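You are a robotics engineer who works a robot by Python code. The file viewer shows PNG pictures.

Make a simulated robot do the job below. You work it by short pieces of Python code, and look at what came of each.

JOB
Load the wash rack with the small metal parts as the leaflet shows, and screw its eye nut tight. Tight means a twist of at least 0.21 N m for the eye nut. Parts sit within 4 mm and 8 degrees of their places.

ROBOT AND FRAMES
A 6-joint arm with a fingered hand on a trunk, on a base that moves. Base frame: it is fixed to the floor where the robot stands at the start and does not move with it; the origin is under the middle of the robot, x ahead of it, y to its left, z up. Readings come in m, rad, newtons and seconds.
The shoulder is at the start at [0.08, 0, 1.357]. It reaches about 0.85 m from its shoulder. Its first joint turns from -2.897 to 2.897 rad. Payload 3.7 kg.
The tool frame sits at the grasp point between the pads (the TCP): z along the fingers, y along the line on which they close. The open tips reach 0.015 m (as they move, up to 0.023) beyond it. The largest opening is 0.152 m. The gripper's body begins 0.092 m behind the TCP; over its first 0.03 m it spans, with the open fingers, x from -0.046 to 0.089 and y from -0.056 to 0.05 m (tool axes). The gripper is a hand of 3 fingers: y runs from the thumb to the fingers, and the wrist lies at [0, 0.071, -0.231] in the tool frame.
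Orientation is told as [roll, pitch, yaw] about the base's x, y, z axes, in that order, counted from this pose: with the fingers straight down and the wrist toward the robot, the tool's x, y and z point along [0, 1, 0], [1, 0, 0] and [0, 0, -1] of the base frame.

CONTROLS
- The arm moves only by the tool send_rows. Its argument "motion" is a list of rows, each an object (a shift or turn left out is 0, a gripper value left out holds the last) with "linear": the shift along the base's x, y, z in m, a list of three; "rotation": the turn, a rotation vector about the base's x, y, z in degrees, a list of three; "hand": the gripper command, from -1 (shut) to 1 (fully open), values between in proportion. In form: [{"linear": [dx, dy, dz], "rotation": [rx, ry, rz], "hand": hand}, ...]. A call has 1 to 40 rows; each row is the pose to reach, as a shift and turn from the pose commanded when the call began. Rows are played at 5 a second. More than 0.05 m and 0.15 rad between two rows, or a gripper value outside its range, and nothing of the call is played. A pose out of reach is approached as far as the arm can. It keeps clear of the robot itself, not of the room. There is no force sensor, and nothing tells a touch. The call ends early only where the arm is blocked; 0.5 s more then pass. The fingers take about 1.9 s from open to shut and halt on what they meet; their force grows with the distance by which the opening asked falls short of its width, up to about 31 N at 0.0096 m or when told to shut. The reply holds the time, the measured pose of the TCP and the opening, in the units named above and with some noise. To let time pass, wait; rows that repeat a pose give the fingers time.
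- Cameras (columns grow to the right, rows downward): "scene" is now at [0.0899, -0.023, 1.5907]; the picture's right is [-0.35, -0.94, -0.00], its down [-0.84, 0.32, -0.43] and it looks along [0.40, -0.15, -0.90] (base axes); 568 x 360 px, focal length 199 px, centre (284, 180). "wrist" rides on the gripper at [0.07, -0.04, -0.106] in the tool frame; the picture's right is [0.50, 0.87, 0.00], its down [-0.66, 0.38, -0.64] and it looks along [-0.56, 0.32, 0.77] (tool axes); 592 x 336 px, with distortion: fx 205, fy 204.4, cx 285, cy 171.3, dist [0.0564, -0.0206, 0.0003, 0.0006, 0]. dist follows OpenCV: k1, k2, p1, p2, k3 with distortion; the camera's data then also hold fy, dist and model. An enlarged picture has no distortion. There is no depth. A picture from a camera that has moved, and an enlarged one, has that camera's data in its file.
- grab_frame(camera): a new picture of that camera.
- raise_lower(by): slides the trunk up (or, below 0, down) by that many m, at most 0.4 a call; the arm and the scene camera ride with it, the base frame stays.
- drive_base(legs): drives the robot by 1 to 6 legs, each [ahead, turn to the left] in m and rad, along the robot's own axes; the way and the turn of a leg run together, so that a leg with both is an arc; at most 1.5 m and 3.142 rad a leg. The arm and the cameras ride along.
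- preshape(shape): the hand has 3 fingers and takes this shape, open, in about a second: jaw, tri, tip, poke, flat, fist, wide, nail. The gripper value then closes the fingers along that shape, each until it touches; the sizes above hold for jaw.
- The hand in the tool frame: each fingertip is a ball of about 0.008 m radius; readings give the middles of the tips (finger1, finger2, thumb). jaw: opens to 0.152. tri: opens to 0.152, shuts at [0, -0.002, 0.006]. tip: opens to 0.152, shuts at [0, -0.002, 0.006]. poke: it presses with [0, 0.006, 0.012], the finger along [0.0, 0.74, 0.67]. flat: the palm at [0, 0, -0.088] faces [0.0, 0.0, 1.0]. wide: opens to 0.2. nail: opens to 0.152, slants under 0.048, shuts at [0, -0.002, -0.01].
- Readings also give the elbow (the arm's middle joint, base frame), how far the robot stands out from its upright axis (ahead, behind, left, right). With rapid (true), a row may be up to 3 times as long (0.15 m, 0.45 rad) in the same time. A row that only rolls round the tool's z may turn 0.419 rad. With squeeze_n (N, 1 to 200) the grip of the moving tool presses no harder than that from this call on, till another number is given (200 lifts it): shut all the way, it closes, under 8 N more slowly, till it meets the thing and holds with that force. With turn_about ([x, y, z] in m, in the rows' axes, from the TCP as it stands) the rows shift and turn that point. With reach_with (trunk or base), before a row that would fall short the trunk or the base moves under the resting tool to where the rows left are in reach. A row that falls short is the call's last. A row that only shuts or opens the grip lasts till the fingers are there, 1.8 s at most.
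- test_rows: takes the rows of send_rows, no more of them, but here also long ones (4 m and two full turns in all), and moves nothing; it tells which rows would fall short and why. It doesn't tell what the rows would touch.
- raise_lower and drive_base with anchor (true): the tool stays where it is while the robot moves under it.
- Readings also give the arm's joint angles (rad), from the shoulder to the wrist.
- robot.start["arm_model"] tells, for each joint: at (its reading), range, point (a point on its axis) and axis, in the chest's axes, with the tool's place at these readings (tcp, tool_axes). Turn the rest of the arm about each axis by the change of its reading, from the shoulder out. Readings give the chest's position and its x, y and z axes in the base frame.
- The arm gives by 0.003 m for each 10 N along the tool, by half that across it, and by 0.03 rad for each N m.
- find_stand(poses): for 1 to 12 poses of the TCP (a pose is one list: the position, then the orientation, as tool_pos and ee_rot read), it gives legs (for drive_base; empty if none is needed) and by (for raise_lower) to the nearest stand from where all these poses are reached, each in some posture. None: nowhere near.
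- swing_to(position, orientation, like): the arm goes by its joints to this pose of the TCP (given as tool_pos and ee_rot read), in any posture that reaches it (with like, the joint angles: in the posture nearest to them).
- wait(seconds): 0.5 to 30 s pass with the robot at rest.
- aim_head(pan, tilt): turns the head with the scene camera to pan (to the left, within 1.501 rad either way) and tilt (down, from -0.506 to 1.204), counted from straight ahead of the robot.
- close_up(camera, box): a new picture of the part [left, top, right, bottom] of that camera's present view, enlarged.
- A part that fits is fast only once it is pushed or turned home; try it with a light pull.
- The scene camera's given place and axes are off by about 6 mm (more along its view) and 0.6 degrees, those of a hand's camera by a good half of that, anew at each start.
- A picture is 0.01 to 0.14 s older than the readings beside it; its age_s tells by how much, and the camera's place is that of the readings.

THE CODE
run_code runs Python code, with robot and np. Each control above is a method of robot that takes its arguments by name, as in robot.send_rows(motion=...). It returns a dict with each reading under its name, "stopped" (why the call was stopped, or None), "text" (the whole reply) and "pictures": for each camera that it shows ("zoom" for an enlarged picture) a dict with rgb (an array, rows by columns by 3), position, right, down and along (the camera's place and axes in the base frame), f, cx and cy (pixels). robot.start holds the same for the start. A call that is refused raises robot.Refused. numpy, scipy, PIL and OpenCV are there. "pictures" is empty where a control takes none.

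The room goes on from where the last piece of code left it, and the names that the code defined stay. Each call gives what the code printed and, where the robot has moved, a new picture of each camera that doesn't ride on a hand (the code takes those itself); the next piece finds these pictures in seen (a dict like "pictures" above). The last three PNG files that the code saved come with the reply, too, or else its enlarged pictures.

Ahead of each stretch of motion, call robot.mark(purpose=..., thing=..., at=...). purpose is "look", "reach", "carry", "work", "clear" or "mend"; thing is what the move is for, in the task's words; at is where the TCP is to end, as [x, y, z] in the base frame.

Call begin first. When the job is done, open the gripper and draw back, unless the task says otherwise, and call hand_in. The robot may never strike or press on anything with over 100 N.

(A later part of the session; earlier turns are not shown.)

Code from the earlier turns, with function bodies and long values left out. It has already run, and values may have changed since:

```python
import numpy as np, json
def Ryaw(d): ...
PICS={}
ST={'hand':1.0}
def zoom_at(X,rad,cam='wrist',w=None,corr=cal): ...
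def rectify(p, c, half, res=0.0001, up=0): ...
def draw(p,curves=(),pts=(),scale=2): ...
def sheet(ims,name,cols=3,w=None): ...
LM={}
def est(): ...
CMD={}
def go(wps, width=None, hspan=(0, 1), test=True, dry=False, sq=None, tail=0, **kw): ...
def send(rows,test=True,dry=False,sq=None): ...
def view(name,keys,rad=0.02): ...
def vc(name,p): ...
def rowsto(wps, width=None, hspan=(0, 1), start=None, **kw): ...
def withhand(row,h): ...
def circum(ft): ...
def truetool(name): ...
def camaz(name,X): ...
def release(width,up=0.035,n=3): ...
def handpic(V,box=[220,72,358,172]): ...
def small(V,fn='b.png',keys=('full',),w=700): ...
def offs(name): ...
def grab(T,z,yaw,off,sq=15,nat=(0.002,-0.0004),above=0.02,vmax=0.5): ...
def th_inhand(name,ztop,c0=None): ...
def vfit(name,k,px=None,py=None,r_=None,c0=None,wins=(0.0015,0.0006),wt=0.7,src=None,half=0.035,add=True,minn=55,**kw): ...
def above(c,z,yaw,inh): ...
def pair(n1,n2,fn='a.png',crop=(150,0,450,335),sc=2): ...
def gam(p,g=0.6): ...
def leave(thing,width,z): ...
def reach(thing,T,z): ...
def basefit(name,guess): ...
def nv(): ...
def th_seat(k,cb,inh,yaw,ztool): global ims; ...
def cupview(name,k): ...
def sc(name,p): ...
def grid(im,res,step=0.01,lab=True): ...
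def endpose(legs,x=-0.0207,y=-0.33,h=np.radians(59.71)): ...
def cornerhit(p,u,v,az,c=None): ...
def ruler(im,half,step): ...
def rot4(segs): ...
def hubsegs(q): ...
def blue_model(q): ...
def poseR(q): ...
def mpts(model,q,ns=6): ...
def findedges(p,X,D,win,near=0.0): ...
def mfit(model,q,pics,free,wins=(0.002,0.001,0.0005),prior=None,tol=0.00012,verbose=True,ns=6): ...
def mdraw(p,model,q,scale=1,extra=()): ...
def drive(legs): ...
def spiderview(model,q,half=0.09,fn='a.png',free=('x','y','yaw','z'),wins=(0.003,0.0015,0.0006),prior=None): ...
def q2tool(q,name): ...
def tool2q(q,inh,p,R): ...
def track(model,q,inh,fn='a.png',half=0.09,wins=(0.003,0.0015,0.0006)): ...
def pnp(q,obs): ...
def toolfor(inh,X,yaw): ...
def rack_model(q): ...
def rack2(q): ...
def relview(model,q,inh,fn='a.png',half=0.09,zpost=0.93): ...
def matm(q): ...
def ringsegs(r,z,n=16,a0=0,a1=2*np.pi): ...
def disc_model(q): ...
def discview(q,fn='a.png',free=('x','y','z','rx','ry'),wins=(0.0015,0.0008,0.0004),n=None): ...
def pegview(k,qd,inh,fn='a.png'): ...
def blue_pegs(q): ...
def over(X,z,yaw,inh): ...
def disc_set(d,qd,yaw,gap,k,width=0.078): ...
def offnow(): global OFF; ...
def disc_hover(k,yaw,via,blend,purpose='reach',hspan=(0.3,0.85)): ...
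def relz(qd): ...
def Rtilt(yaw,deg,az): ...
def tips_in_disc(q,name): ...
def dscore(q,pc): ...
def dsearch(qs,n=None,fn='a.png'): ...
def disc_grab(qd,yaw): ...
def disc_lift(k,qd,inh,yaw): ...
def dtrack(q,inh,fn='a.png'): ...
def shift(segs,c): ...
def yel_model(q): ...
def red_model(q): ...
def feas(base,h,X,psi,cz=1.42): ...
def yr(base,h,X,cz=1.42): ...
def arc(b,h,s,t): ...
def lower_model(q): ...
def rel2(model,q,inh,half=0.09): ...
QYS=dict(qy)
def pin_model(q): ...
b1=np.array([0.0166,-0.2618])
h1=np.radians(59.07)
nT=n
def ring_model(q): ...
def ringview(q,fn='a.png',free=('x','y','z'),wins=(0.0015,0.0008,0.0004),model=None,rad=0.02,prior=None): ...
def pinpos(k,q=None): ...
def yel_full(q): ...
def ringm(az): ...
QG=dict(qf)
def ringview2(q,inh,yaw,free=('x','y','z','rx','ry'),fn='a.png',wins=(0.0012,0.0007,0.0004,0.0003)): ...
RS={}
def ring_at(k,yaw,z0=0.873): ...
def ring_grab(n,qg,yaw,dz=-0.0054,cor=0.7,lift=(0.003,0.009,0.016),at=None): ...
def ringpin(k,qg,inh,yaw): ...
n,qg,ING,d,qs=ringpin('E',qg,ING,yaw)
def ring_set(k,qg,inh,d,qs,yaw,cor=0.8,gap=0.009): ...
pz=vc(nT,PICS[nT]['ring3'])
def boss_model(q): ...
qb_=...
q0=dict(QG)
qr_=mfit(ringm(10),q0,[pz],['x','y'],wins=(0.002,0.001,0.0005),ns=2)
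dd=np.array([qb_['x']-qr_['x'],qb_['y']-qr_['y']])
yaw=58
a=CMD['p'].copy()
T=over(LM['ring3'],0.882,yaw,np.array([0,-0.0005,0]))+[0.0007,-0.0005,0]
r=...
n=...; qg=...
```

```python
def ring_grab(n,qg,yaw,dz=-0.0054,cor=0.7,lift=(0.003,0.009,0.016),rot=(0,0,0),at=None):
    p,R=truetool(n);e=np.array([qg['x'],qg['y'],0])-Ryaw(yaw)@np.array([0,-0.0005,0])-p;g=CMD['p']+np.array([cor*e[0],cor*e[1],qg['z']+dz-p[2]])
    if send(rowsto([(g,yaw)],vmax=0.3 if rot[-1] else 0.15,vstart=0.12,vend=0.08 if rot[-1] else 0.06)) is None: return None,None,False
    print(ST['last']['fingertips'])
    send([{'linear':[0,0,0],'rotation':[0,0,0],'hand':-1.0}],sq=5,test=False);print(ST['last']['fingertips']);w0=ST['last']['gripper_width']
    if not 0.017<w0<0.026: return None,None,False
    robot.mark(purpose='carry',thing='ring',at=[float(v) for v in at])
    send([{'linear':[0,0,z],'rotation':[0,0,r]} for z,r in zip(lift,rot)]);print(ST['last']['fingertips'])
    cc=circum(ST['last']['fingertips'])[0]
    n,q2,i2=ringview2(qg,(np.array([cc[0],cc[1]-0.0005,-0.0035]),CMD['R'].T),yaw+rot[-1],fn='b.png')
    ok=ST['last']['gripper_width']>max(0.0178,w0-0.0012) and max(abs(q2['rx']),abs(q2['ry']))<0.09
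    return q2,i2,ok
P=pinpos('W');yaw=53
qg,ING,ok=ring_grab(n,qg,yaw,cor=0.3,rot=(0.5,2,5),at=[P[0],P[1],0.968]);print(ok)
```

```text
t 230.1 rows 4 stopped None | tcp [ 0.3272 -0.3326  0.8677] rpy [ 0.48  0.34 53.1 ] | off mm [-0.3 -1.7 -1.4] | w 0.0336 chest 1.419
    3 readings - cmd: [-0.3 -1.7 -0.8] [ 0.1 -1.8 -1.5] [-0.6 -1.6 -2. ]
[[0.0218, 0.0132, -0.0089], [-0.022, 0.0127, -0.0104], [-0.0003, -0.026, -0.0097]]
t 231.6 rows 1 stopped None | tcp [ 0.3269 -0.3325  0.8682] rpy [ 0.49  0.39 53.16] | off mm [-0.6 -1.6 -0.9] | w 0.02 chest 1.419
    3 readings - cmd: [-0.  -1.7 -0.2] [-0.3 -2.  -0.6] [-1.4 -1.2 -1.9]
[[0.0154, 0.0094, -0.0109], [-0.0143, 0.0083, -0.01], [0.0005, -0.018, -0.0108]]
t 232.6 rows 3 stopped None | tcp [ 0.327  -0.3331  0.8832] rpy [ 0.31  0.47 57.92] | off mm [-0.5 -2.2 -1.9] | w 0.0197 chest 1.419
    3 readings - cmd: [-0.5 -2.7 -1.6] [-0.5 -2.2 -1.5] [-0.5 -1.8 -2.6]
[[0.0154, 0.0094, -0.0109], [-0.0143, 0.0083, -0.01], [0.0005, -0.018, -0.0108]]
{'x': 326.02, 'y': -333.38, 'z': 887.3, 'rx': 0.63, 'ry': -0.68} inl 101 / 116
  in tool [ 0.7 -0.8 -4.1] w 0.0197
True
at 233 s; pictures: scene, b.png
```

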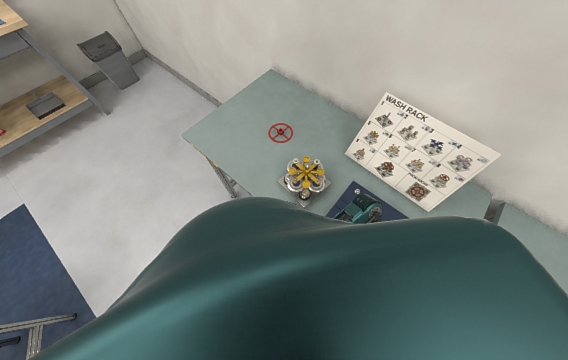

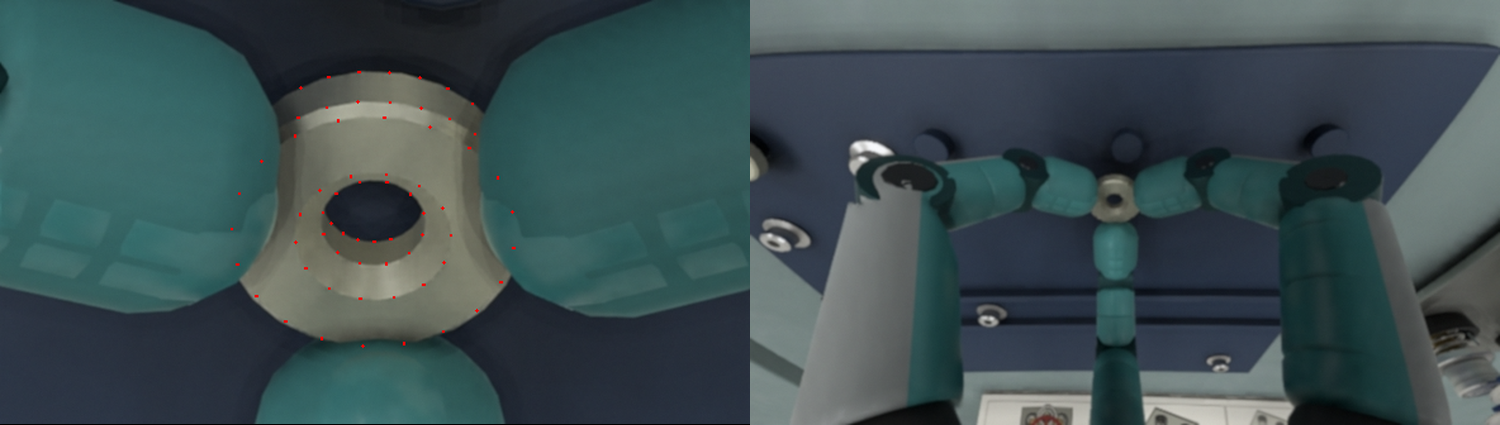

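```python
offnow();yaw=136;T=over(P,P[2]+0.005,yaw,ING[0]);print(T)
r=go([((0.345,-0.31,0.915),75),((0.38,-0.17,0.99),135),((T[0]+0.001,T[1]-0.004,0.991),139),(T,yaw)],blend=[0.03,0.05,0.006],vmax=1,vstart=0.3,vend=0.1)
if r: n,qg,ING,d,qs=ringpin('W',qg,ING,yaw)
```

```text
[ 0.37035331 -0.01982989  0.98380889]
t 236.3 rows 16 stopped None | tcp [ 0.3722 -0.0208  0.9815] rpy [8.0000e-02 1.6000e-01 1.3596e+02] | off mm [ 1.8 -0.9 -2.3] | w 0.0187 chest 1.419
    3 readings - cmd: [ 2.5 -0.8 -2. ] [ 2.3 -1.3 -2.1] [ 0.7 -0.7 -2.8]
{'x': 372.34, 'y': -21.28, 'z': 984.53, 'rx': -1.37, 'ry': -4.07} inl 97 / 113
  in tool [ 0.3 -0.5 -3. ] w 0.0187
{'x': 432.2, 'y': -31.49, 'z': 961.77, 'yaw': -8.84} inl 255 / 456
pin-ring mm [-0.21 -0.87  0.  ] ring bottom over pin top 4.3
at 236 s; pictures: scene, a.png
```

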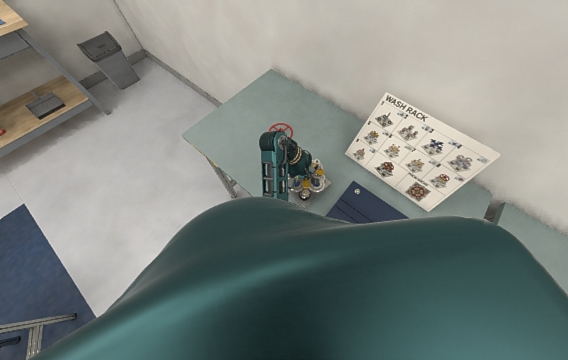

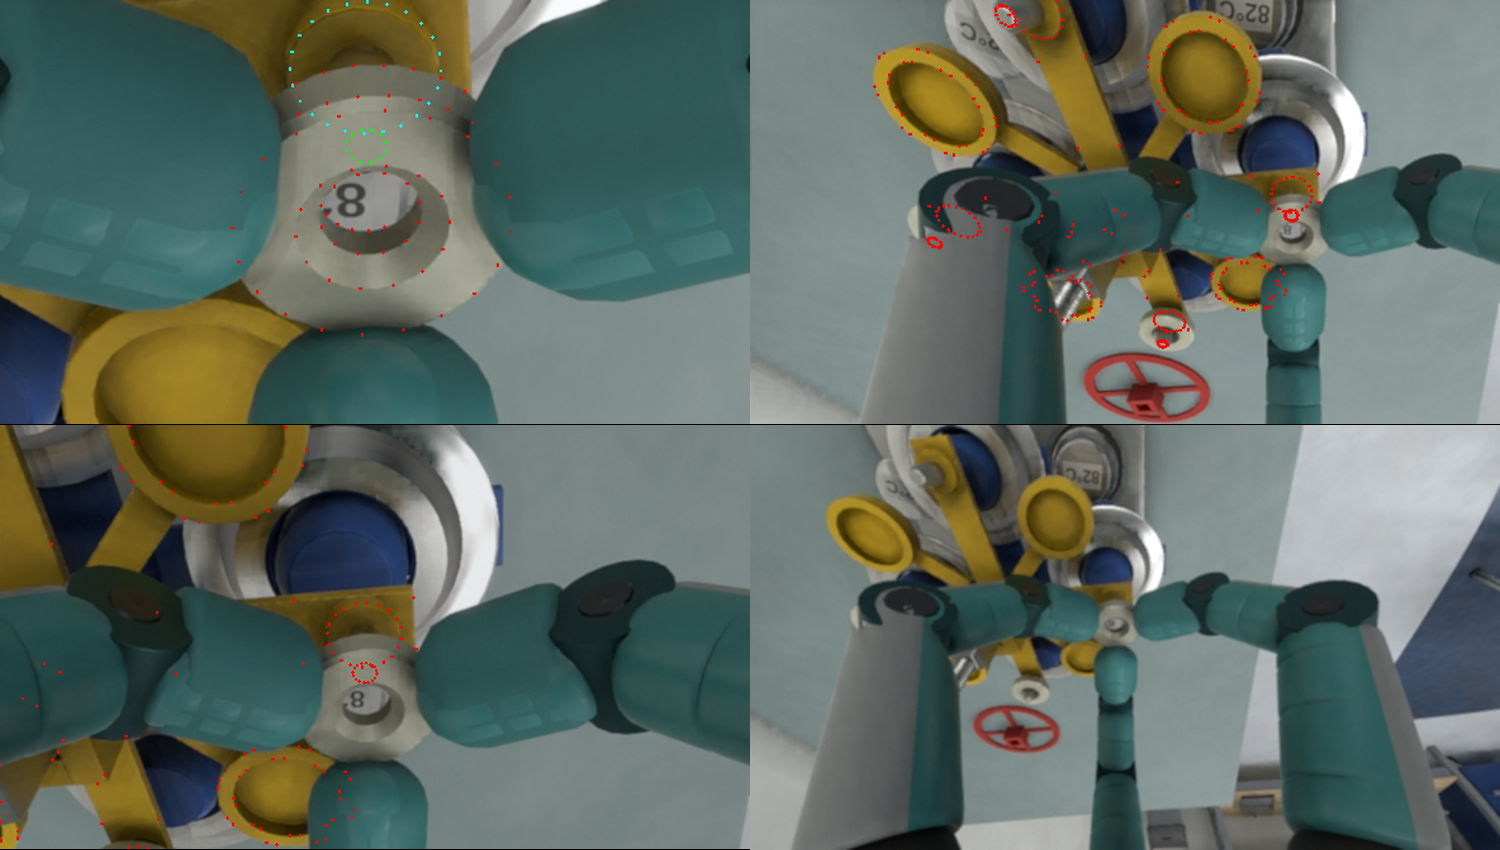

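```python
RS['W']=ring_set('W',qg,ING,d,qs,134,gap=0.0095)
```

```text
t 238.0 rows 6 stopped None | tcp [ 0.3711 -0.0224  0.9693] rpy [3.0000e-02 1.2000e-01 1.3399e+02] | off mm [ 0.9 -1.8 -1.3] | w 0.0182 chest 1.419
    3 readings - cmd: [ 0.8 -3.1 -0.6] [ 2.  -1.1 -1.3] [-0.2 -1.3 -2. ]
[[0.0149, 0.0091, -0.0103], [-0.0144, 0.0078, -0.0103], [0.0003, -0.0182, -0.0101]]
{'x': 371.33, 'y': -23.0, 'z': 972.02, 'rx': -0.46, 'ry': 0.72} inl 85 / 104
  in tool [ 0.3 -0.7 -2.7] w 0.0182
t 239.2 rows 1 stopped None | tcp [ 0.3711 -0.0224  0.9692] rpy [-2.0000e-02  1.2000e-01  1.3399e+02] | off mm [ 0.9 -1.8 -1.3] | w 0.0331 chest 1.419
    3 readings - cmd: [ 0.8 -3.1 -0.8] [ 2.  -1.1 -1.3] [-0.1 -1.4 -2. ]
{'x': 371.39, 'y': -22.84, 'z': 969.67, 'rx': 0.15, 'ry': 0.37} inl 107 / 120
  in tool [ 0.1 -0.5 -0.4] w 0.0331
at 239 s; pictures: scene, b.png, a.png
```

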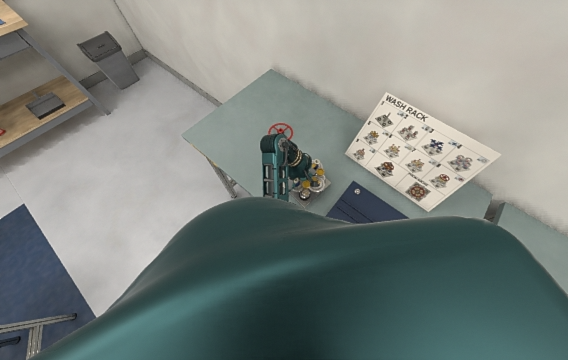

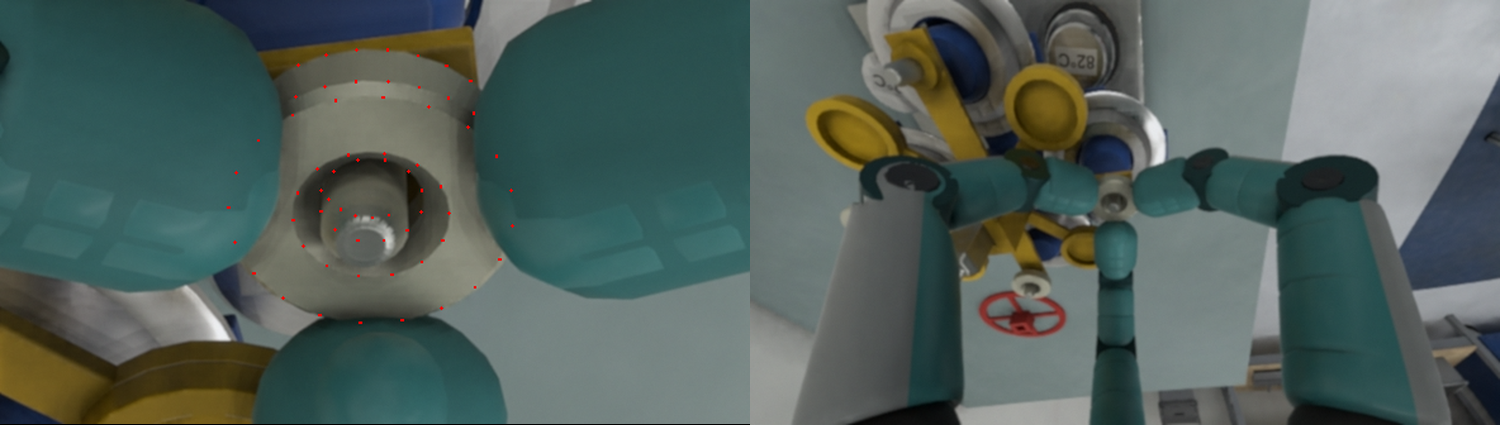

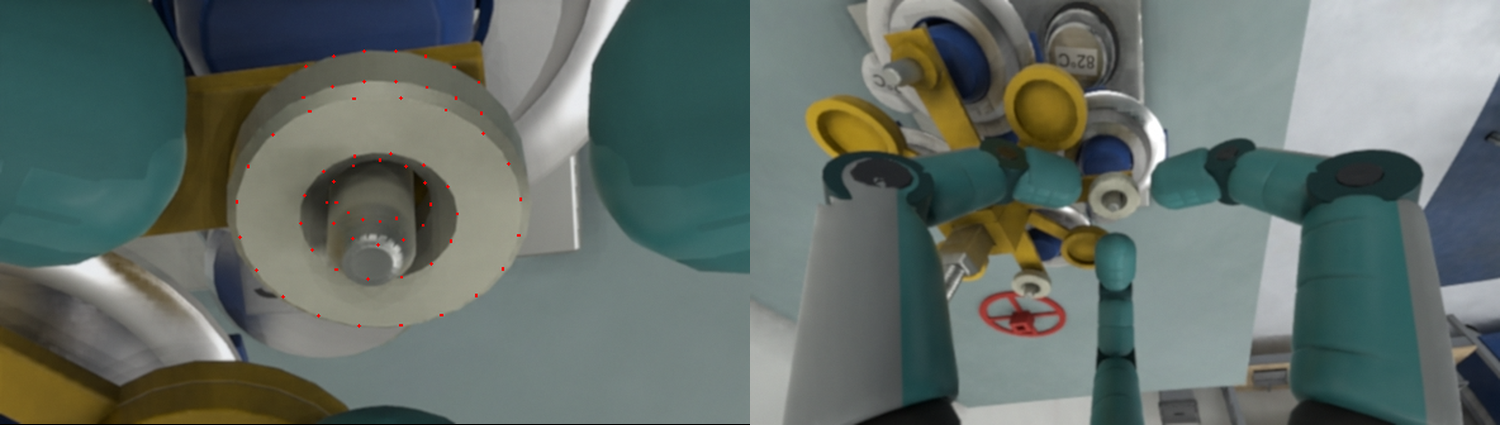

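```python
offnow();yaw=102
a=CMD['p'].copy();T=over(LM['ring4'],0.891,yaw,np.array([0,-0.0005,0]))
reach('ring',LM['ring4'],0.872)
r=go([((a[0],a[1],0.996),141),((0.37,-0.17,0.985),135),((T[0],T[1],0.925),yaw),(T,yaw)],blend=[0.008,0.05,0.025],vmax=1,vstart=0.25,vend=0.12)
if r:
    q0=dict(QG);q0.update(x=LM['ring4'][0],y=LM['ring4'][1],z=0.8804,rx=0,ry=0,yaw=0)
    n,qg,_=ringview2(q0,None,yaw,wins=(0.003,0.0015,0.0007,0.0004))
```

```text
t 242.6 rows 16 stopped None | tcp [ 0.3035 -0.4966  0.8918] rpy [  0.18   0.29 102.17] | off mm [ 1.1 -1.2 -1.6] | w 0.0334 chest 1.419
    3 readings - cmd: [ 1.8 -1.2 -1.3] [ 1.3 -1.1 -1.7] [ 0.1 -1.2 -2. ]
{'x': 302.64, 'y': -497.02, 'z': 879.85, 'rx': -0.07, 'ry': -0.01} inl 115 / 128
  in tool [ 0.9 -0.2 11.9] w 0.0334
at 243 s; pictures: scene, a.png
```

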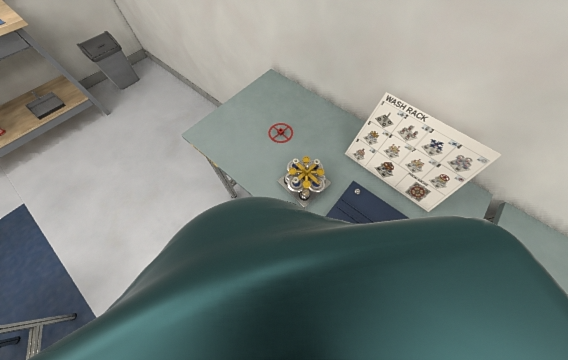

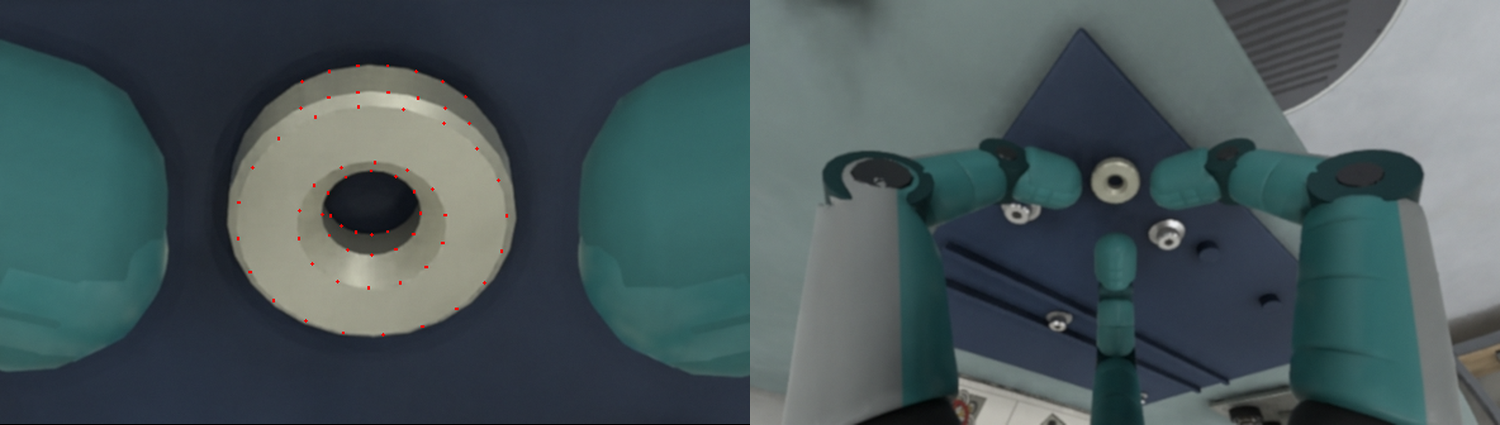

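```python
def ring_grab(n,qg,yaw,dz=-0.0054,cor=0.7,lift=(0.003,0.009,0.016),rot=(0,0,0),at=None,zin=-0.0035):
    p,R=truetool(n);e=np.array([qg['x'],qg['y'],0])-Ryaw(yaw)@np.array([0,-0.0005,0])-p;g=CMD['p']+np.array([cor*e[0],cor*e[1],qg['z']+dz-p[2]])
    if send(rowsto([(g,yaw)],vmax=0.2,vstart=0.14,vend=0.07)) is None: return None,None,False
    send([{'linear':[0,0,0],'rotation':[0,0,0],'hand':-1.0}],sq=5,test=False);print(ST['last']['fingertips']);w0=ST['last']['gripper_width']
    if not 0.017<w0<0.027: return None,None,False
    robot.mark(purpose='carry',thing='ring',at=[float(v) for v in at])
    send([{'linear':[0,0,z],'rotation':[0,0,r]} for z,r in zip(lift,rot)]);print(ST['last']['fingertips'])
    cc=circum(ST['last']['fingertips'])[0]
    n,q2,i2=ringview2(qg,(np.array([cc[0],cc[1]-0.0005,zin]),CMD['R'].T),yaw+rot[-1],fn='b.png')
    ok=ST['last']['gripper_width']>max(0.0178,w0-0.0012) and max(abs(q2['rx']),abs(q2['ry']))<0.09
    return q2,i2,ok
P=pinpos('S')
qg,ING,ok=ring_grab(n,qg,yaw,dz=-0.0072,at=[P[0],P[1],0.966],zin=-0.0068);print(ok)
```

```text
t 243.8 rows 4 stopped None | tcp [ 0.3025 -0.496   0.8719] rpy [8.0000e-02 4.1000e-01 1.0223e+02] | off mm [ 0.8 -0.7 -2.4] | w 0.0334 chest 1.419
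    3 readings - cmd: [ 1.  -1.  -1.4] [ 1.  -0.1 -2.6] [ 0.2 -1.  -3.3]
t 244.9 rows 1 stopped None | tcp [ 0.3024 -0.496   0.8719] rpy [  0.12   0.35 102.23] | off mm [ 0.7 -0.7 -2.4] | w 0.0211 chest 1.419
    3 readings - cmd: [ 0.9 -1.  -1.4] [ 0.9 -0.1 -2.6] [ 0.2 -0.9 -3.3]
[[0.0157, 0.0083, -0.0103], [-0.0158, 0.0093, -0.0095], [0.0003, -0.0191, -0.0107]]
t 245.9 rows 3 stopped None | tcp [ 0.3017 -0.4966  0.8879] rpy [6.0000e-02 4.2000e-01 1.0217e+02] | off mm [-0.  -1.3 -2.4] | w 0.0211 chest 1.419
    3 readings - cmd: [ 0.3 -2.6 -2.2] [ 0.4 -0.1 -2.1] [-0.8 -1.1 -3. ]
[[0.0157, 0.0083, -0.0103], [-0.0158, 0.0093, -0.0095], [0.0005, -0.0183, -0.0096]]
{'x': 301.14, 'y': -496.41, 'z': 896.79, 'rx': 0.54, 'ry': -0.01} inl 109 / 122
  in tool [ 0.5  0.3 -8.9] w 0.0211
True
at 246 s; pictures: scene, b.png
```

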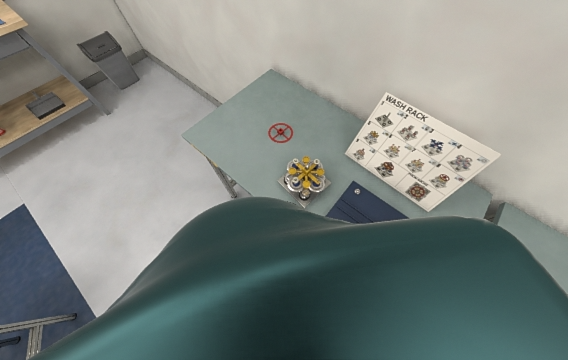

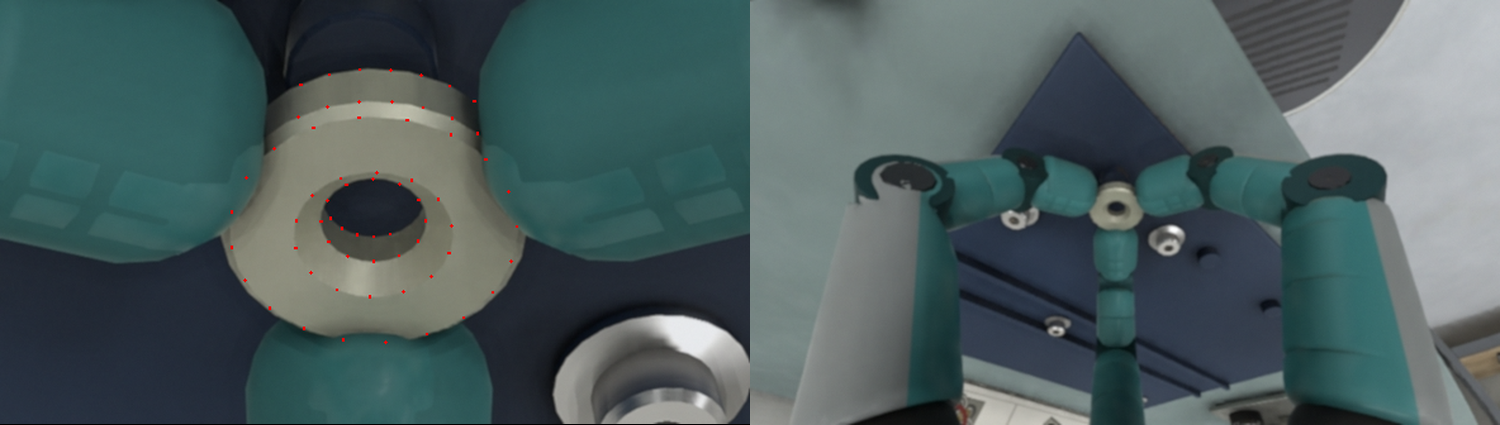

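```python
offnow();yaw=182;T=over(P,P[2]+0.008,yaw,ING[0]);print(T)
r=go([((0.32,-0.45,0.93),108),((0.40,-0.19,0.99),160),((T[0],T[1]-0.003,0.992),yaw),(T,yaw)],blend=[0.03,0.05,0.008],vmax=1,vstart=0.3,vend=0.1)
if r: n,qg,ING,d,qs=ringpin('S',qg,ING,yaw)
```

```text
[ 0.42148922 -0.0896371   0.98198679]
t 249.4 rows 15 stopped None | tcp [ 0.4215 -0.0912  0.9794] rpy [ 1.5000e-01  3.4000e-01 -1.7797e+02] | off mm [ 0.  -1.6 -2.6] | w 0.0212 chest 1.419
    3 readings - cmd: [ 0.  -2.4 -2.2] [ 1.  -1.1 -2.1] [-1.  -1.4 -3.6]
{'x': 421.27, 'y': -91.56, 'z': 988.26, 'rx': 1.11, 'ry': 1.71} inl 110 / 125
  in tool [ 0.3  0.2 -8.9] w 0.0212
{'x': 430.79, 'y': -30.93, 'z': 961.87, 'yaw': -7.9} inl 219 / 425
pin-ring mm [1.16 0.4  0.  ] ring bottom over pin top 7.9
at 249 s; pictures: scene, a.png
```

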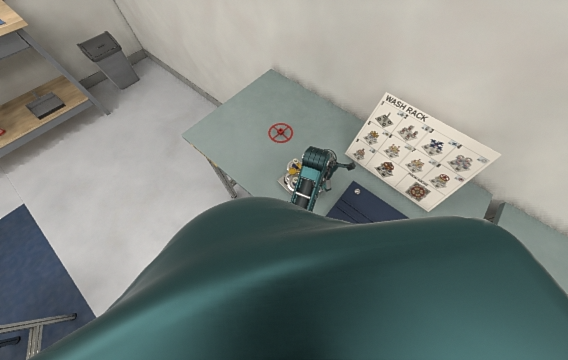

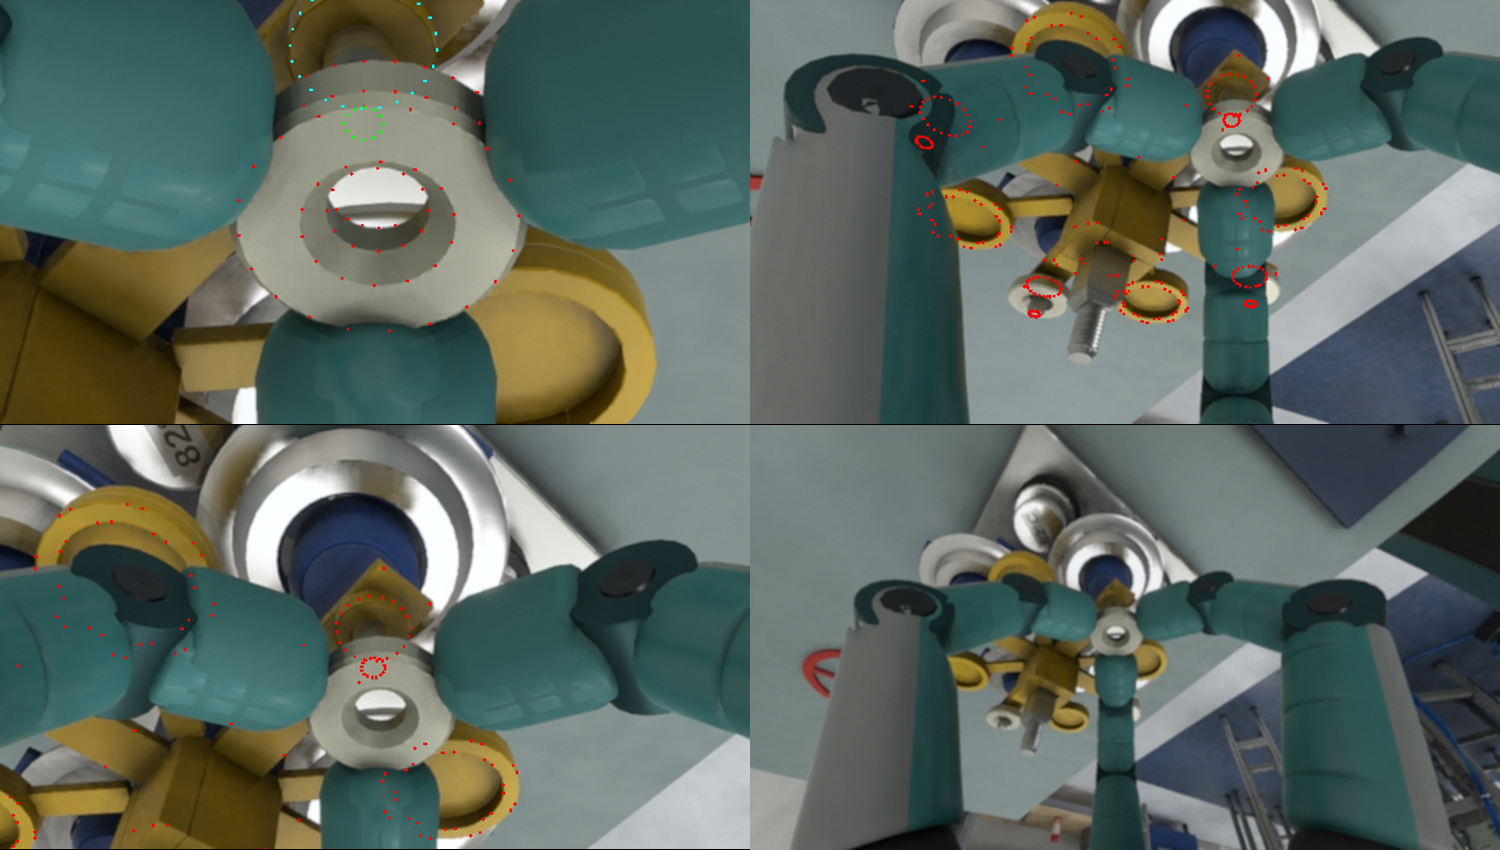

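```python
RS['S']=ring_set('S',qg,ING,d,qs,yaw,gap=0.0112,cor=0.7)
```

```text
t 250.9 rows 5 stopped None | tcp [ 0.4223 -0.0906  0.9635] rpy [ 5.0000e-02  3.8000e-01 -1.7799e+02] | off mm [-0.  -1.2 -3.3] | w 0.0211 chest 1.419
    3 readings - cmd: [ 0.8 -1.8 -3.5] [ 0.4 -0.7 -2.9] [-1.2 -1.1 -3.4]
[[0.0157, 0.0083, -0.0103], [-0.0147, 0.0097, -0.0092], [0.0005, -0.0183, -0.0096]]
{'x': 422.28, 'y': -91.26, 'z': 972.56, 'rx': -0.51, 'ry': 0.96} inl 101 / 119
  in tool [ 0.7 -0.  -9. ] w 0.0211
t 252.0 rows 1 stopped None | tcp [ 0.4223 -0.0906  0.9637] rpy [ 5.0000e-02  4.2000e-01 -1.7798e+02] | off mm [-0.  -1.2 -3.1] | w 0.0333 chest 1.419
    3 readings - cmd: [ 0.8 -1.8 -3.3] [ 0.4 -0.8 -2.7] [-1.3 -1.1 -3.4]
{'x': 422.68, 'y': -91.17, 'z': 968.72, 'rx': 0.29, 'ry': 0.36} inl 102 / 122
  in tool [ 0.6 -0.4 -5.1] w 0.0333
at 252 s; pictures: scene, b.png, a.png
```

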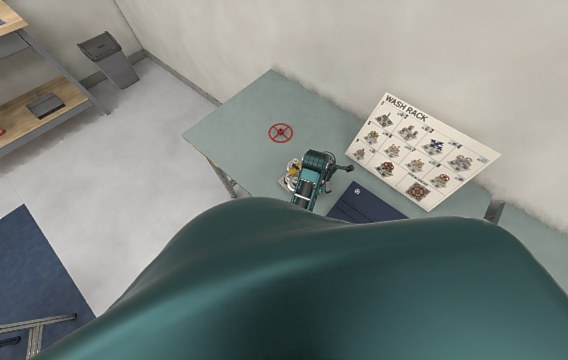

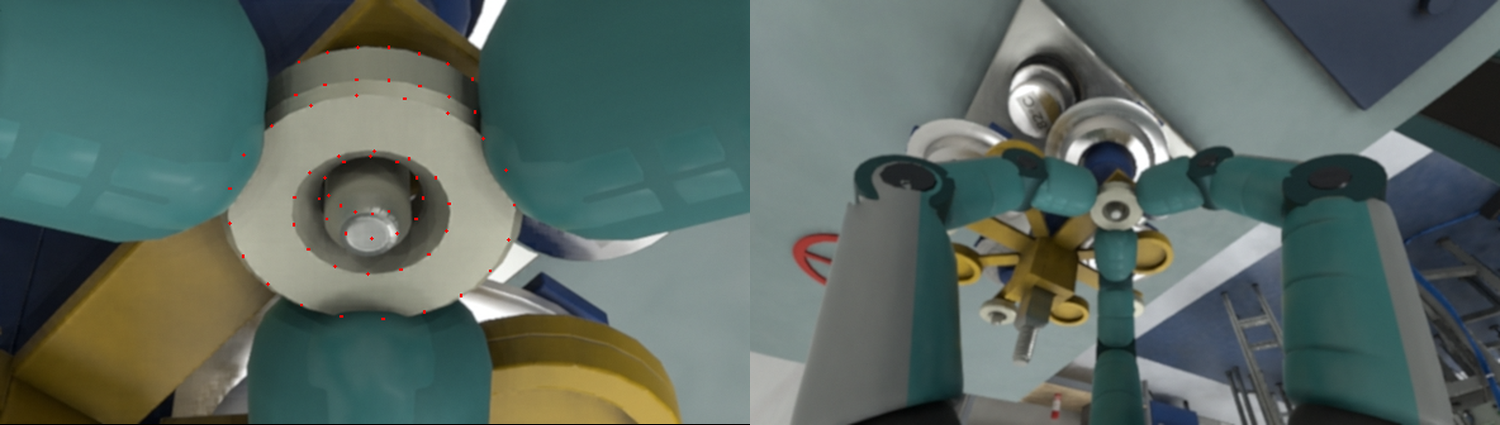

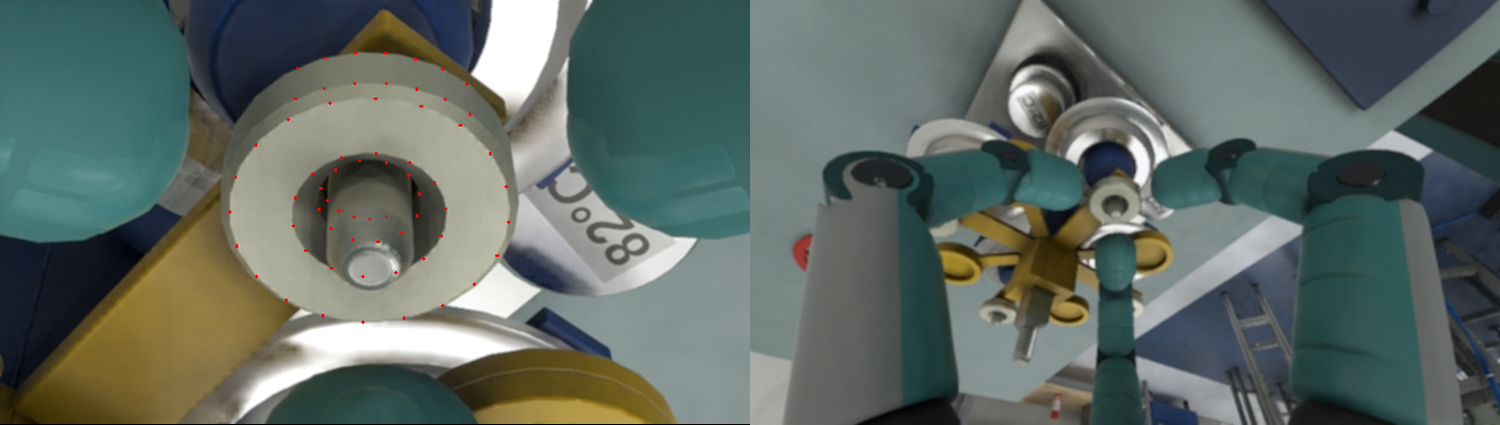

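```python
def capm(az):
    a=np.radians(az)
    def m(q):
        aa=a-q['yaw']
        s=ringsegs(q['r1'],q['h'],14)+ringsegs(q['rh'],q['h'],10)+ringsegs(q['rb'],q['h2'],7,aa-1.0,aa+1.3)
        s+=ringsegs(q['rf'],q['hf'],14,aa-1.7,aa+1.95)
        return s
    return m
QC=dict(x=0,y=0,z=0.873,yaw=0,rx=0,ry=0,r1=0.0057,h=0.0103,rh=0.00285,rb=0.0065,h2=0.0095,rf=0.01075,hf=0.001)
def camaz_(p,X): d=np.array(p['position'])-X;return np.degrees(np.arctan2(d[1],d[0]))
ims=[]
for vn,k in (('V14','cap2'),('V13','cap2'),('V7','cap2'),('V22','cap4'),('V93','cap1'),('V4','cap1')):
    p=vc(vn,PICS[vn][k]);q=dict(QC);q.update(x=LM[k][0],y=LM[k][1]);m=capm(camaz_(p,LM[k]))
    print(vn,k,round(camaz_(p,LM[k])),(np.array(p['position'])-LM[k]).round(3))
    q=mfit(m,q,[p],['x','y'],wins=(0.0012,0.0006),ns=2,verbose=False)
    q=mfit(m,q,[p],['x','y','r1','rh','rb','rf','h'],wins=(0.0005,0.0003),ns=2,tol=0.00006,prior={kk:(QC[kk],0.0004) for kk in('r1','rh','rb','rf','h')})
    ims.append(draw(p,[mpts(m,q,1)[0]],scale=1))
sheet(ims,'a.png',cols=3)
p=vc('V14',PICS['V14']['cap2']);p2=vc('V13',PICS['V13']['cap2']);p3=vc('V7',PICS['V7']['cap2'])
sheet([ruler(rectify(gam(pp_),[0.445,-0.4342,0.8804],0.03,0.0001),0.03,0.001) for pp_ in (p,p2,p3)],'b.png',cols=3)
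```

```text
V14 cap2 -143 [-0.066 -0.05   0.139]
{'x': 445.64, 'y': -433.72, 'r1': 5.91, 'rh': 2.68, 'rb': 6.75, 'rf': 11.02, 'h': 9.25} inl 78 / 85
V13 cap2 -142 [-0.067 -0.053  0.174]
{'x': 445.35, 'y': -433.95, 'r1': 5.88, 'rh': 2.71, 'rb': 7.33, 'rf': 11.0, 'h': 9.29} inl 74 / 86
V7 cap2 -68 [ 0.046 -0.117  0.175]
{'x': 443.13, 'y': -433.54, 'r1': 6.05, 'rh': 2.85, 'rb': 6.81, 'rf': 10.81, 'h': 9.69} inl 14 / 19
V22 cap4 -110 [-0.006 -0.016  0.138]
{'x': 313.36, 'y': -443.1, 'r1': 5.86, 'rh': 2.69, 'rb': 6.89, 'rf': 10.95, 'h': 9.54} inl 76 / 88
V93 cap1 -106 [-0.04  -0.136  0.193]
{'x': 538.24, 'y': -236.49, 'r1': 5.9, 'rh': 2.7, 'rb': 7.61, 'rf': 10.98, 'h': 9.24} inl 76 / 95
V4 cap1 -96 [-0.016 -0.152  0.141]
{'x': 537.89, 'y': -236.43, 'r1': 5.89, 'rh': 2.72, 'rb': 7.73, 'rf': 10.94, 'h': 9.31} inl 75 / 91
at 252 s; pictures: a.png, b.png
```

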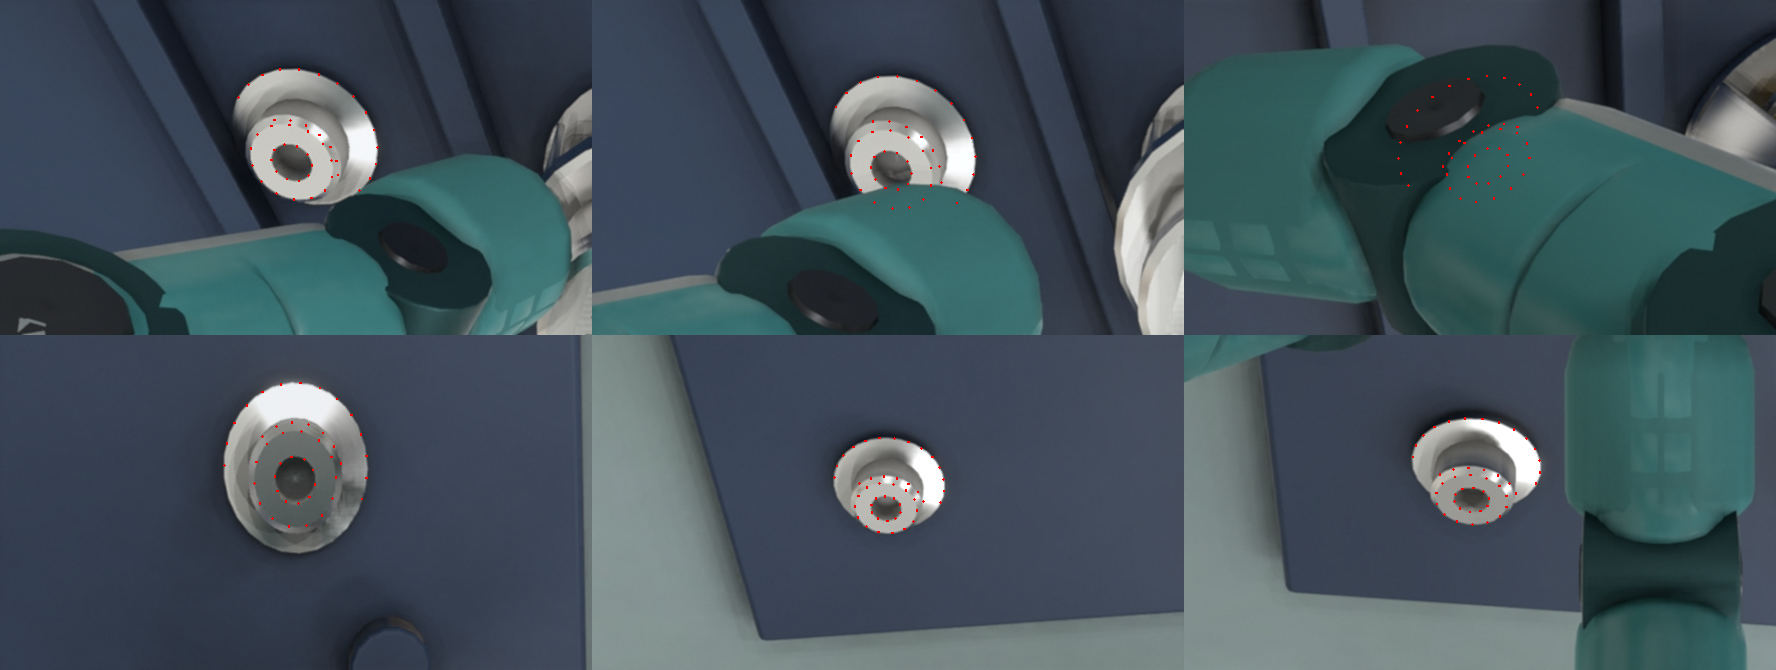

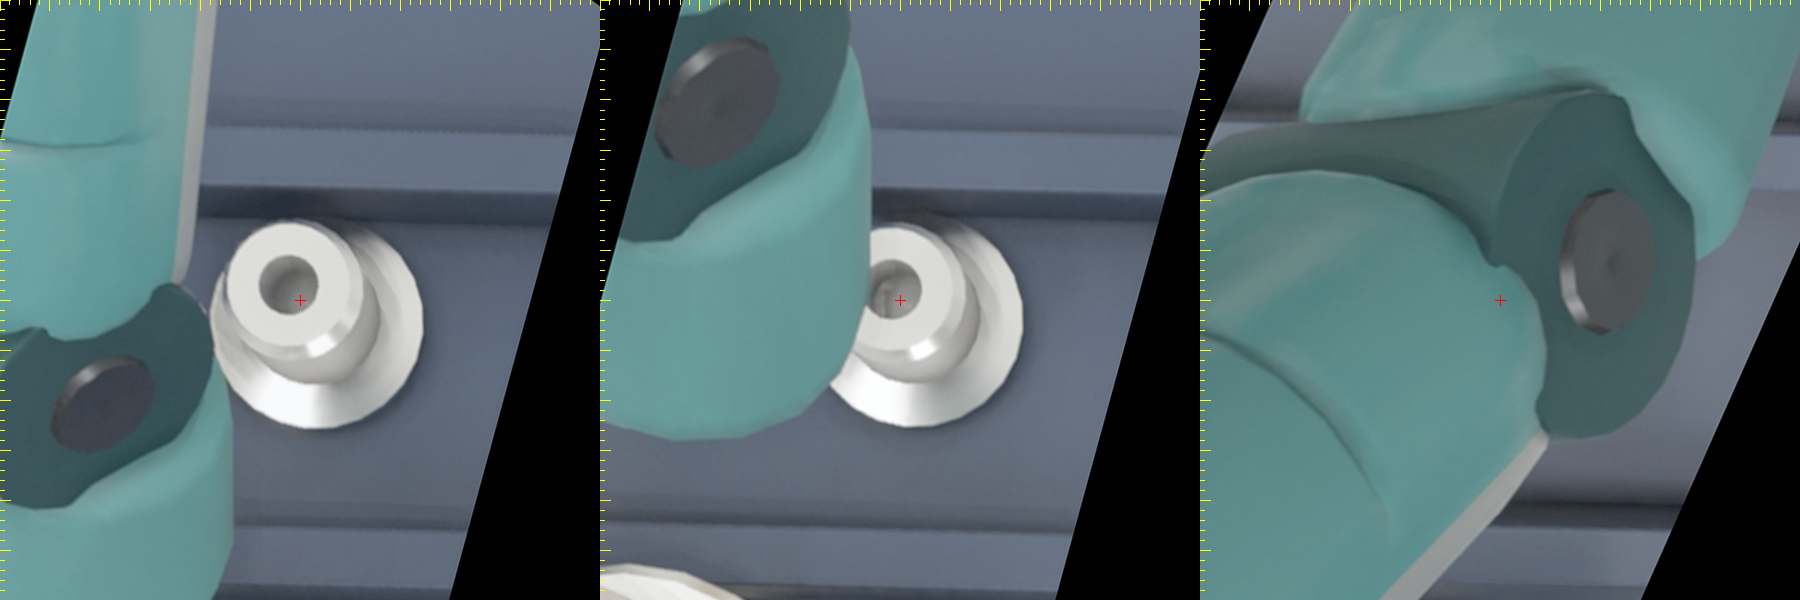

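```python
QC.update(r1=0.00585,rh=0.0027,rb=0.0068,rf=0.01095,h=0.0100,h2=0.009,hf=0.0017)
LM['cap1'][:2]=[0.5378,-0.2372]
offnow();yaw=158
a=CMD['p'].copy();T=over(LM['cap1'],0.90,yaw,np.array([0,-0.0005,0]))
robot.mark(purpose='clear',thing='ring',at=[float(a[0]),float(a[1]),0.995])
r=go([((a[0],a[1],0.998),181),((0.47,-0.165,0.99),169),((0.522,-0.222,0.962),yaw)],blend=[0.012,0.04],vmax=1,vstart=0.25)
reach('cap',LM['cap1'],0.885)
r=robot.preshape(shape='jaw');ST['last']=r;ST['hand']=1.0
go([(T+[0,0,0.022],yaw),(T,yaw)],width=0.024,hspan=(0,0.75),vmax=0.22,vstart=0.22,vend=0.1,blend=0.02)
print(ST['last']['fingertips'],circum(ST['last']['fingertips']))
def capview(q,inh,yaw,free=('x','y','z','rx','ry'),fn='a.png',wins=(0.0012,0.0007,0.0004,0.0003),zsd=0.0007):
    p,R=est();q0=tool2q(q,inh,p,R) if inh is not None else dict(q)
    m=capm(yaw+120);n=nv();V=view(n,[]);V['part']=zoom_at([q0['x'],q0['y'],q0['z']+0.004],0.017,w=V['full'])
    pc=vc(n,V['part']);pr={'z':(q0['z'],zsd)} if 'z' in free else None
    if 'rx' in free: pr.update(rx=(0,0.05),ry=(0,0.05))
    q2=mfit(m,q0,[pc],list(free),wins=wins,ns=2,tol=0.00006,prior=pr);i2=q2tool(q2,n)
    V['im']=draw(pc,[mpts(m,q2,1)[0]],scale=1);sheet([V['im'],V['full']['rgb']],fn,cols=2,w=750)
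    print('  in tool',(i2[0]*1000).round(1),'w',ST['last']['gripper_width']);return n,q2,i2
def cap_at(k,yaw):
    q0=dict(QC);q0.update(x=LM[k][0],y=LM[k][1],z=0.873,rx=0,ry=0,yaw=0)
    n,q,i=capview(q0,None,yaw,free=('x','y'),wins=(0.0025,0.0012,0.0007,0.0004));return n,q
n,qc=cap_at('cap1',yaw)
```

```text
t 254.0 rows 8 stopped None | tcp [ 0.5223 -0.223   0.9588] rpy [-1.0000e-02  1.3000e-01  1.5795e+02] | off mm [ 0.3 -1.  -3.2] | w 0.0338 chest 1.419
    3 readings - cmd: [ 1.4 -1.6 -2.9] [ 0.6 -0.3 -2.7] [-1.  -1.2 -4. ]
t 257.0 rows 8 stopped None | tcp [ 0.5371 -0.2372  0.9007] rpy [-3.0000e-02  3.0000e-01  1.5799e+02] | off mm [ 0.1 -1.4 -1.7] | w 0.0326 chest 1.419
    3 readings - cmd: [ 0.5 -2.1 -1.3] [ 0.7 -1.3 -1.1] [-1.  -1.  -2.8]
[[0.0198, 0.0111, 0.0064], [-0.0185, 0.0111, 0.0057], [-0.0001, -0.0272, 0.0055]] (array([ 0.00065   , -0.00326984]), np.float64(0.023941906725962164))
{'x': 537.76, 'y': -237.45} inl 69 / 89
  in tool [-0.  -0.5 27.7] w 0.0326
at 257 s; pictures: scene, a.png
```

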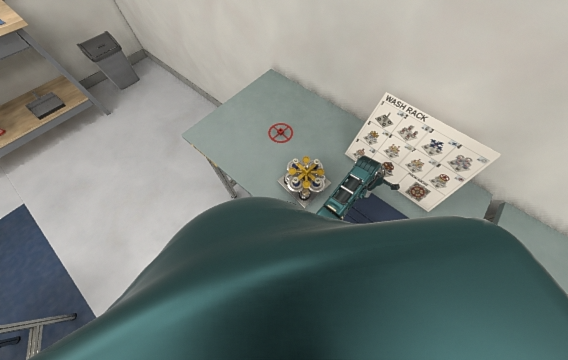

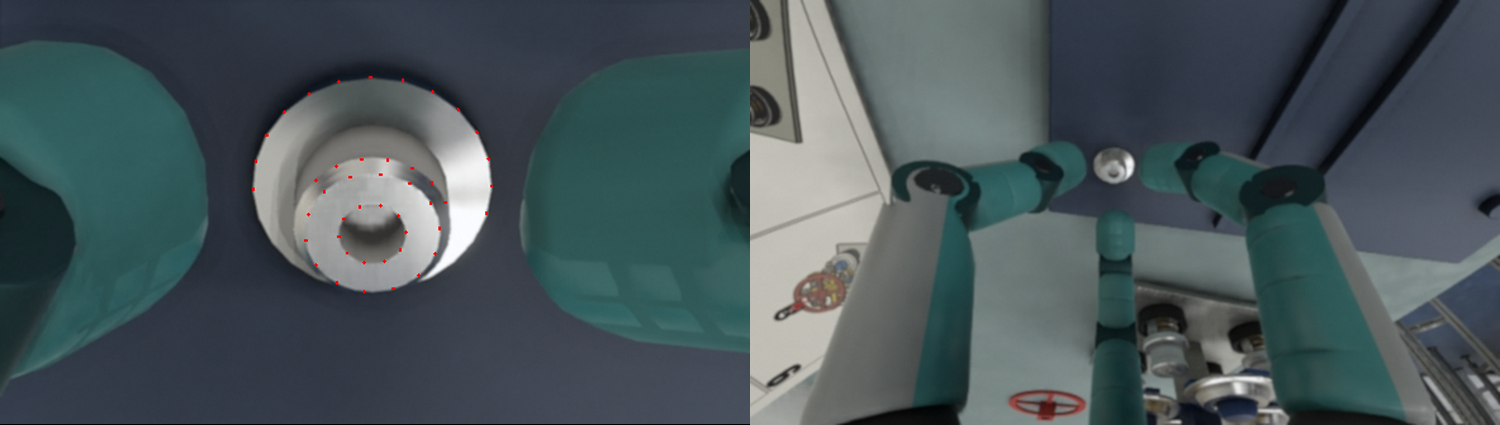

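```python
def cuppos(k,q=None):
    q=q or QYS;a=q['yaw']+np.pi/4+['NE','NW','SW','SE'].index(k)*np.pi/2
    return np.array([q['x']+q['rc']*np.cos(a),q['y']+q['rc']*np.sin(a),q['z']+q['hc']])
def cap_grab(n,qc,yaw,dz=0.0128,cor=0.7,lift=(0.003,0.009,0.016),at=None,shift=(0,0),sq=5):
    p,R=truetool(n);e=np.array([qc['x'],qc['y'],0])-Ryaw(yaw)@np.array([0,-0.0005,0])-p+[shift[0],shift[1],0];g=CMD['p']+np.array([cor*e[0],cor*e[1],qc['z']+dz-p[2]])
    if send(rowsto([(g,yaw)],vmax=0.2,vstart=0.14,vend=0.07)) is None: return None,None,False
    print(ST['last']['fingertips'])
    send([{'linear':[0,0,0],'rotation':[0,0,0],'hand':-1.0}],sq=sq,test=False);print(ST['last']['fingertips'],circum(ST['last']['fingertips']));w0=ST['last']['gripper_width']
    if not 0.007<w0<0.017: return None,None,False
    robot.mark(purpose='carry',thing='cap',at=[float(v) for v in at])
    send([{'linear':[0,0,z],'rotation':[0,0,0]} for z in lift]);print(ST['last']['fingertips'],circum(ST['last']['fingertips']))
    cc=circum(ST['last']['fingertips'])[0]
    n,q2,i2=capview(qc,(np.array([cc[0],cc[1]-0.0005,dz+0.0005]),CMD['R'].T),yaw,fn='b.png')
    ok=ST['last']['gripper_width']>w0-0.0012 and max(abs(q2['rx']),abs(q2['ry']))<0.09
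    return q2,i2,ok
C=cuppos('NE')
qc,INC,ok=cap_grab(n,qc,yaw,at=[C[0],C[1],0.981]);print(ok)
```

```text
t 258.2 rows 3 stopped None | tcp [ 0.5364 -0.237   0.8856] rpy [ -0.     0.33 157.98] | off mm [-0.7 -1.2 -1.9] | w 0.0228 chest 1.419
    3 readings - cmd: [-0.1 -0.6 -1.8] [-0.9 -2.  -1.7] [-1.2 -0.9 -2.3]
[[0.0173, 0.0106, 0.0058], [-0.0169, 0.0097, 0.0061], [-0.0003, -0.0201, 0.0063]]
t 259.3 rows 1 stopped None | tcp [ 0.5362 -0.2369  0.8855] rpy [ -0.     0.33 157.98] | off mm [-0.9 -1.  -2.1] | w 0.0095 chest 1.419
    3 readings - cmd: [-0.2 -0.5 -1.7] [-0.9 -1.8 -1.7] [-1.8 -0.9 -2.7]
[[0.0122, 0.0073, 0.0059], [-0.0108, 0.0064, 0.0062], [0.0, -0.0131, 0.0055]] (array([0.00096127, 0.00017316]), np.float64(0.013307926425571907))
t 260.3 rows 3 stopped None | tcp [ 0.5366 -0.2367  0.9014] rpy [4.0000e-02 2.9000e-01 1.5805e+02] | off mm [-0.6 -0.8 -2.2] | w 0.0092 chest 1.419
    3 readings - cmd: [-0.2 -1.6 -0.8] [-0.2  0.  -2.3] [-1.3 -0.9 -3.4]
[[0.0122, 0.0073, 0.0059], [-0.0101, 0.0056, 0.0071], [0.0, -0.0131, 0.0055]] (array([ 0.0015556 , -0.00018227]), np.float64(0.013011058224101249))
{'x': 536.29, 'y': -239.09, 'z': 890.48, 'rx': -2.57, 'ry': -0.16} inl 45 / 60
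  in tool [ 2.4 -0.5 10.9] w 0.0092
True
at 260 s; pictures: scene, b.png
```

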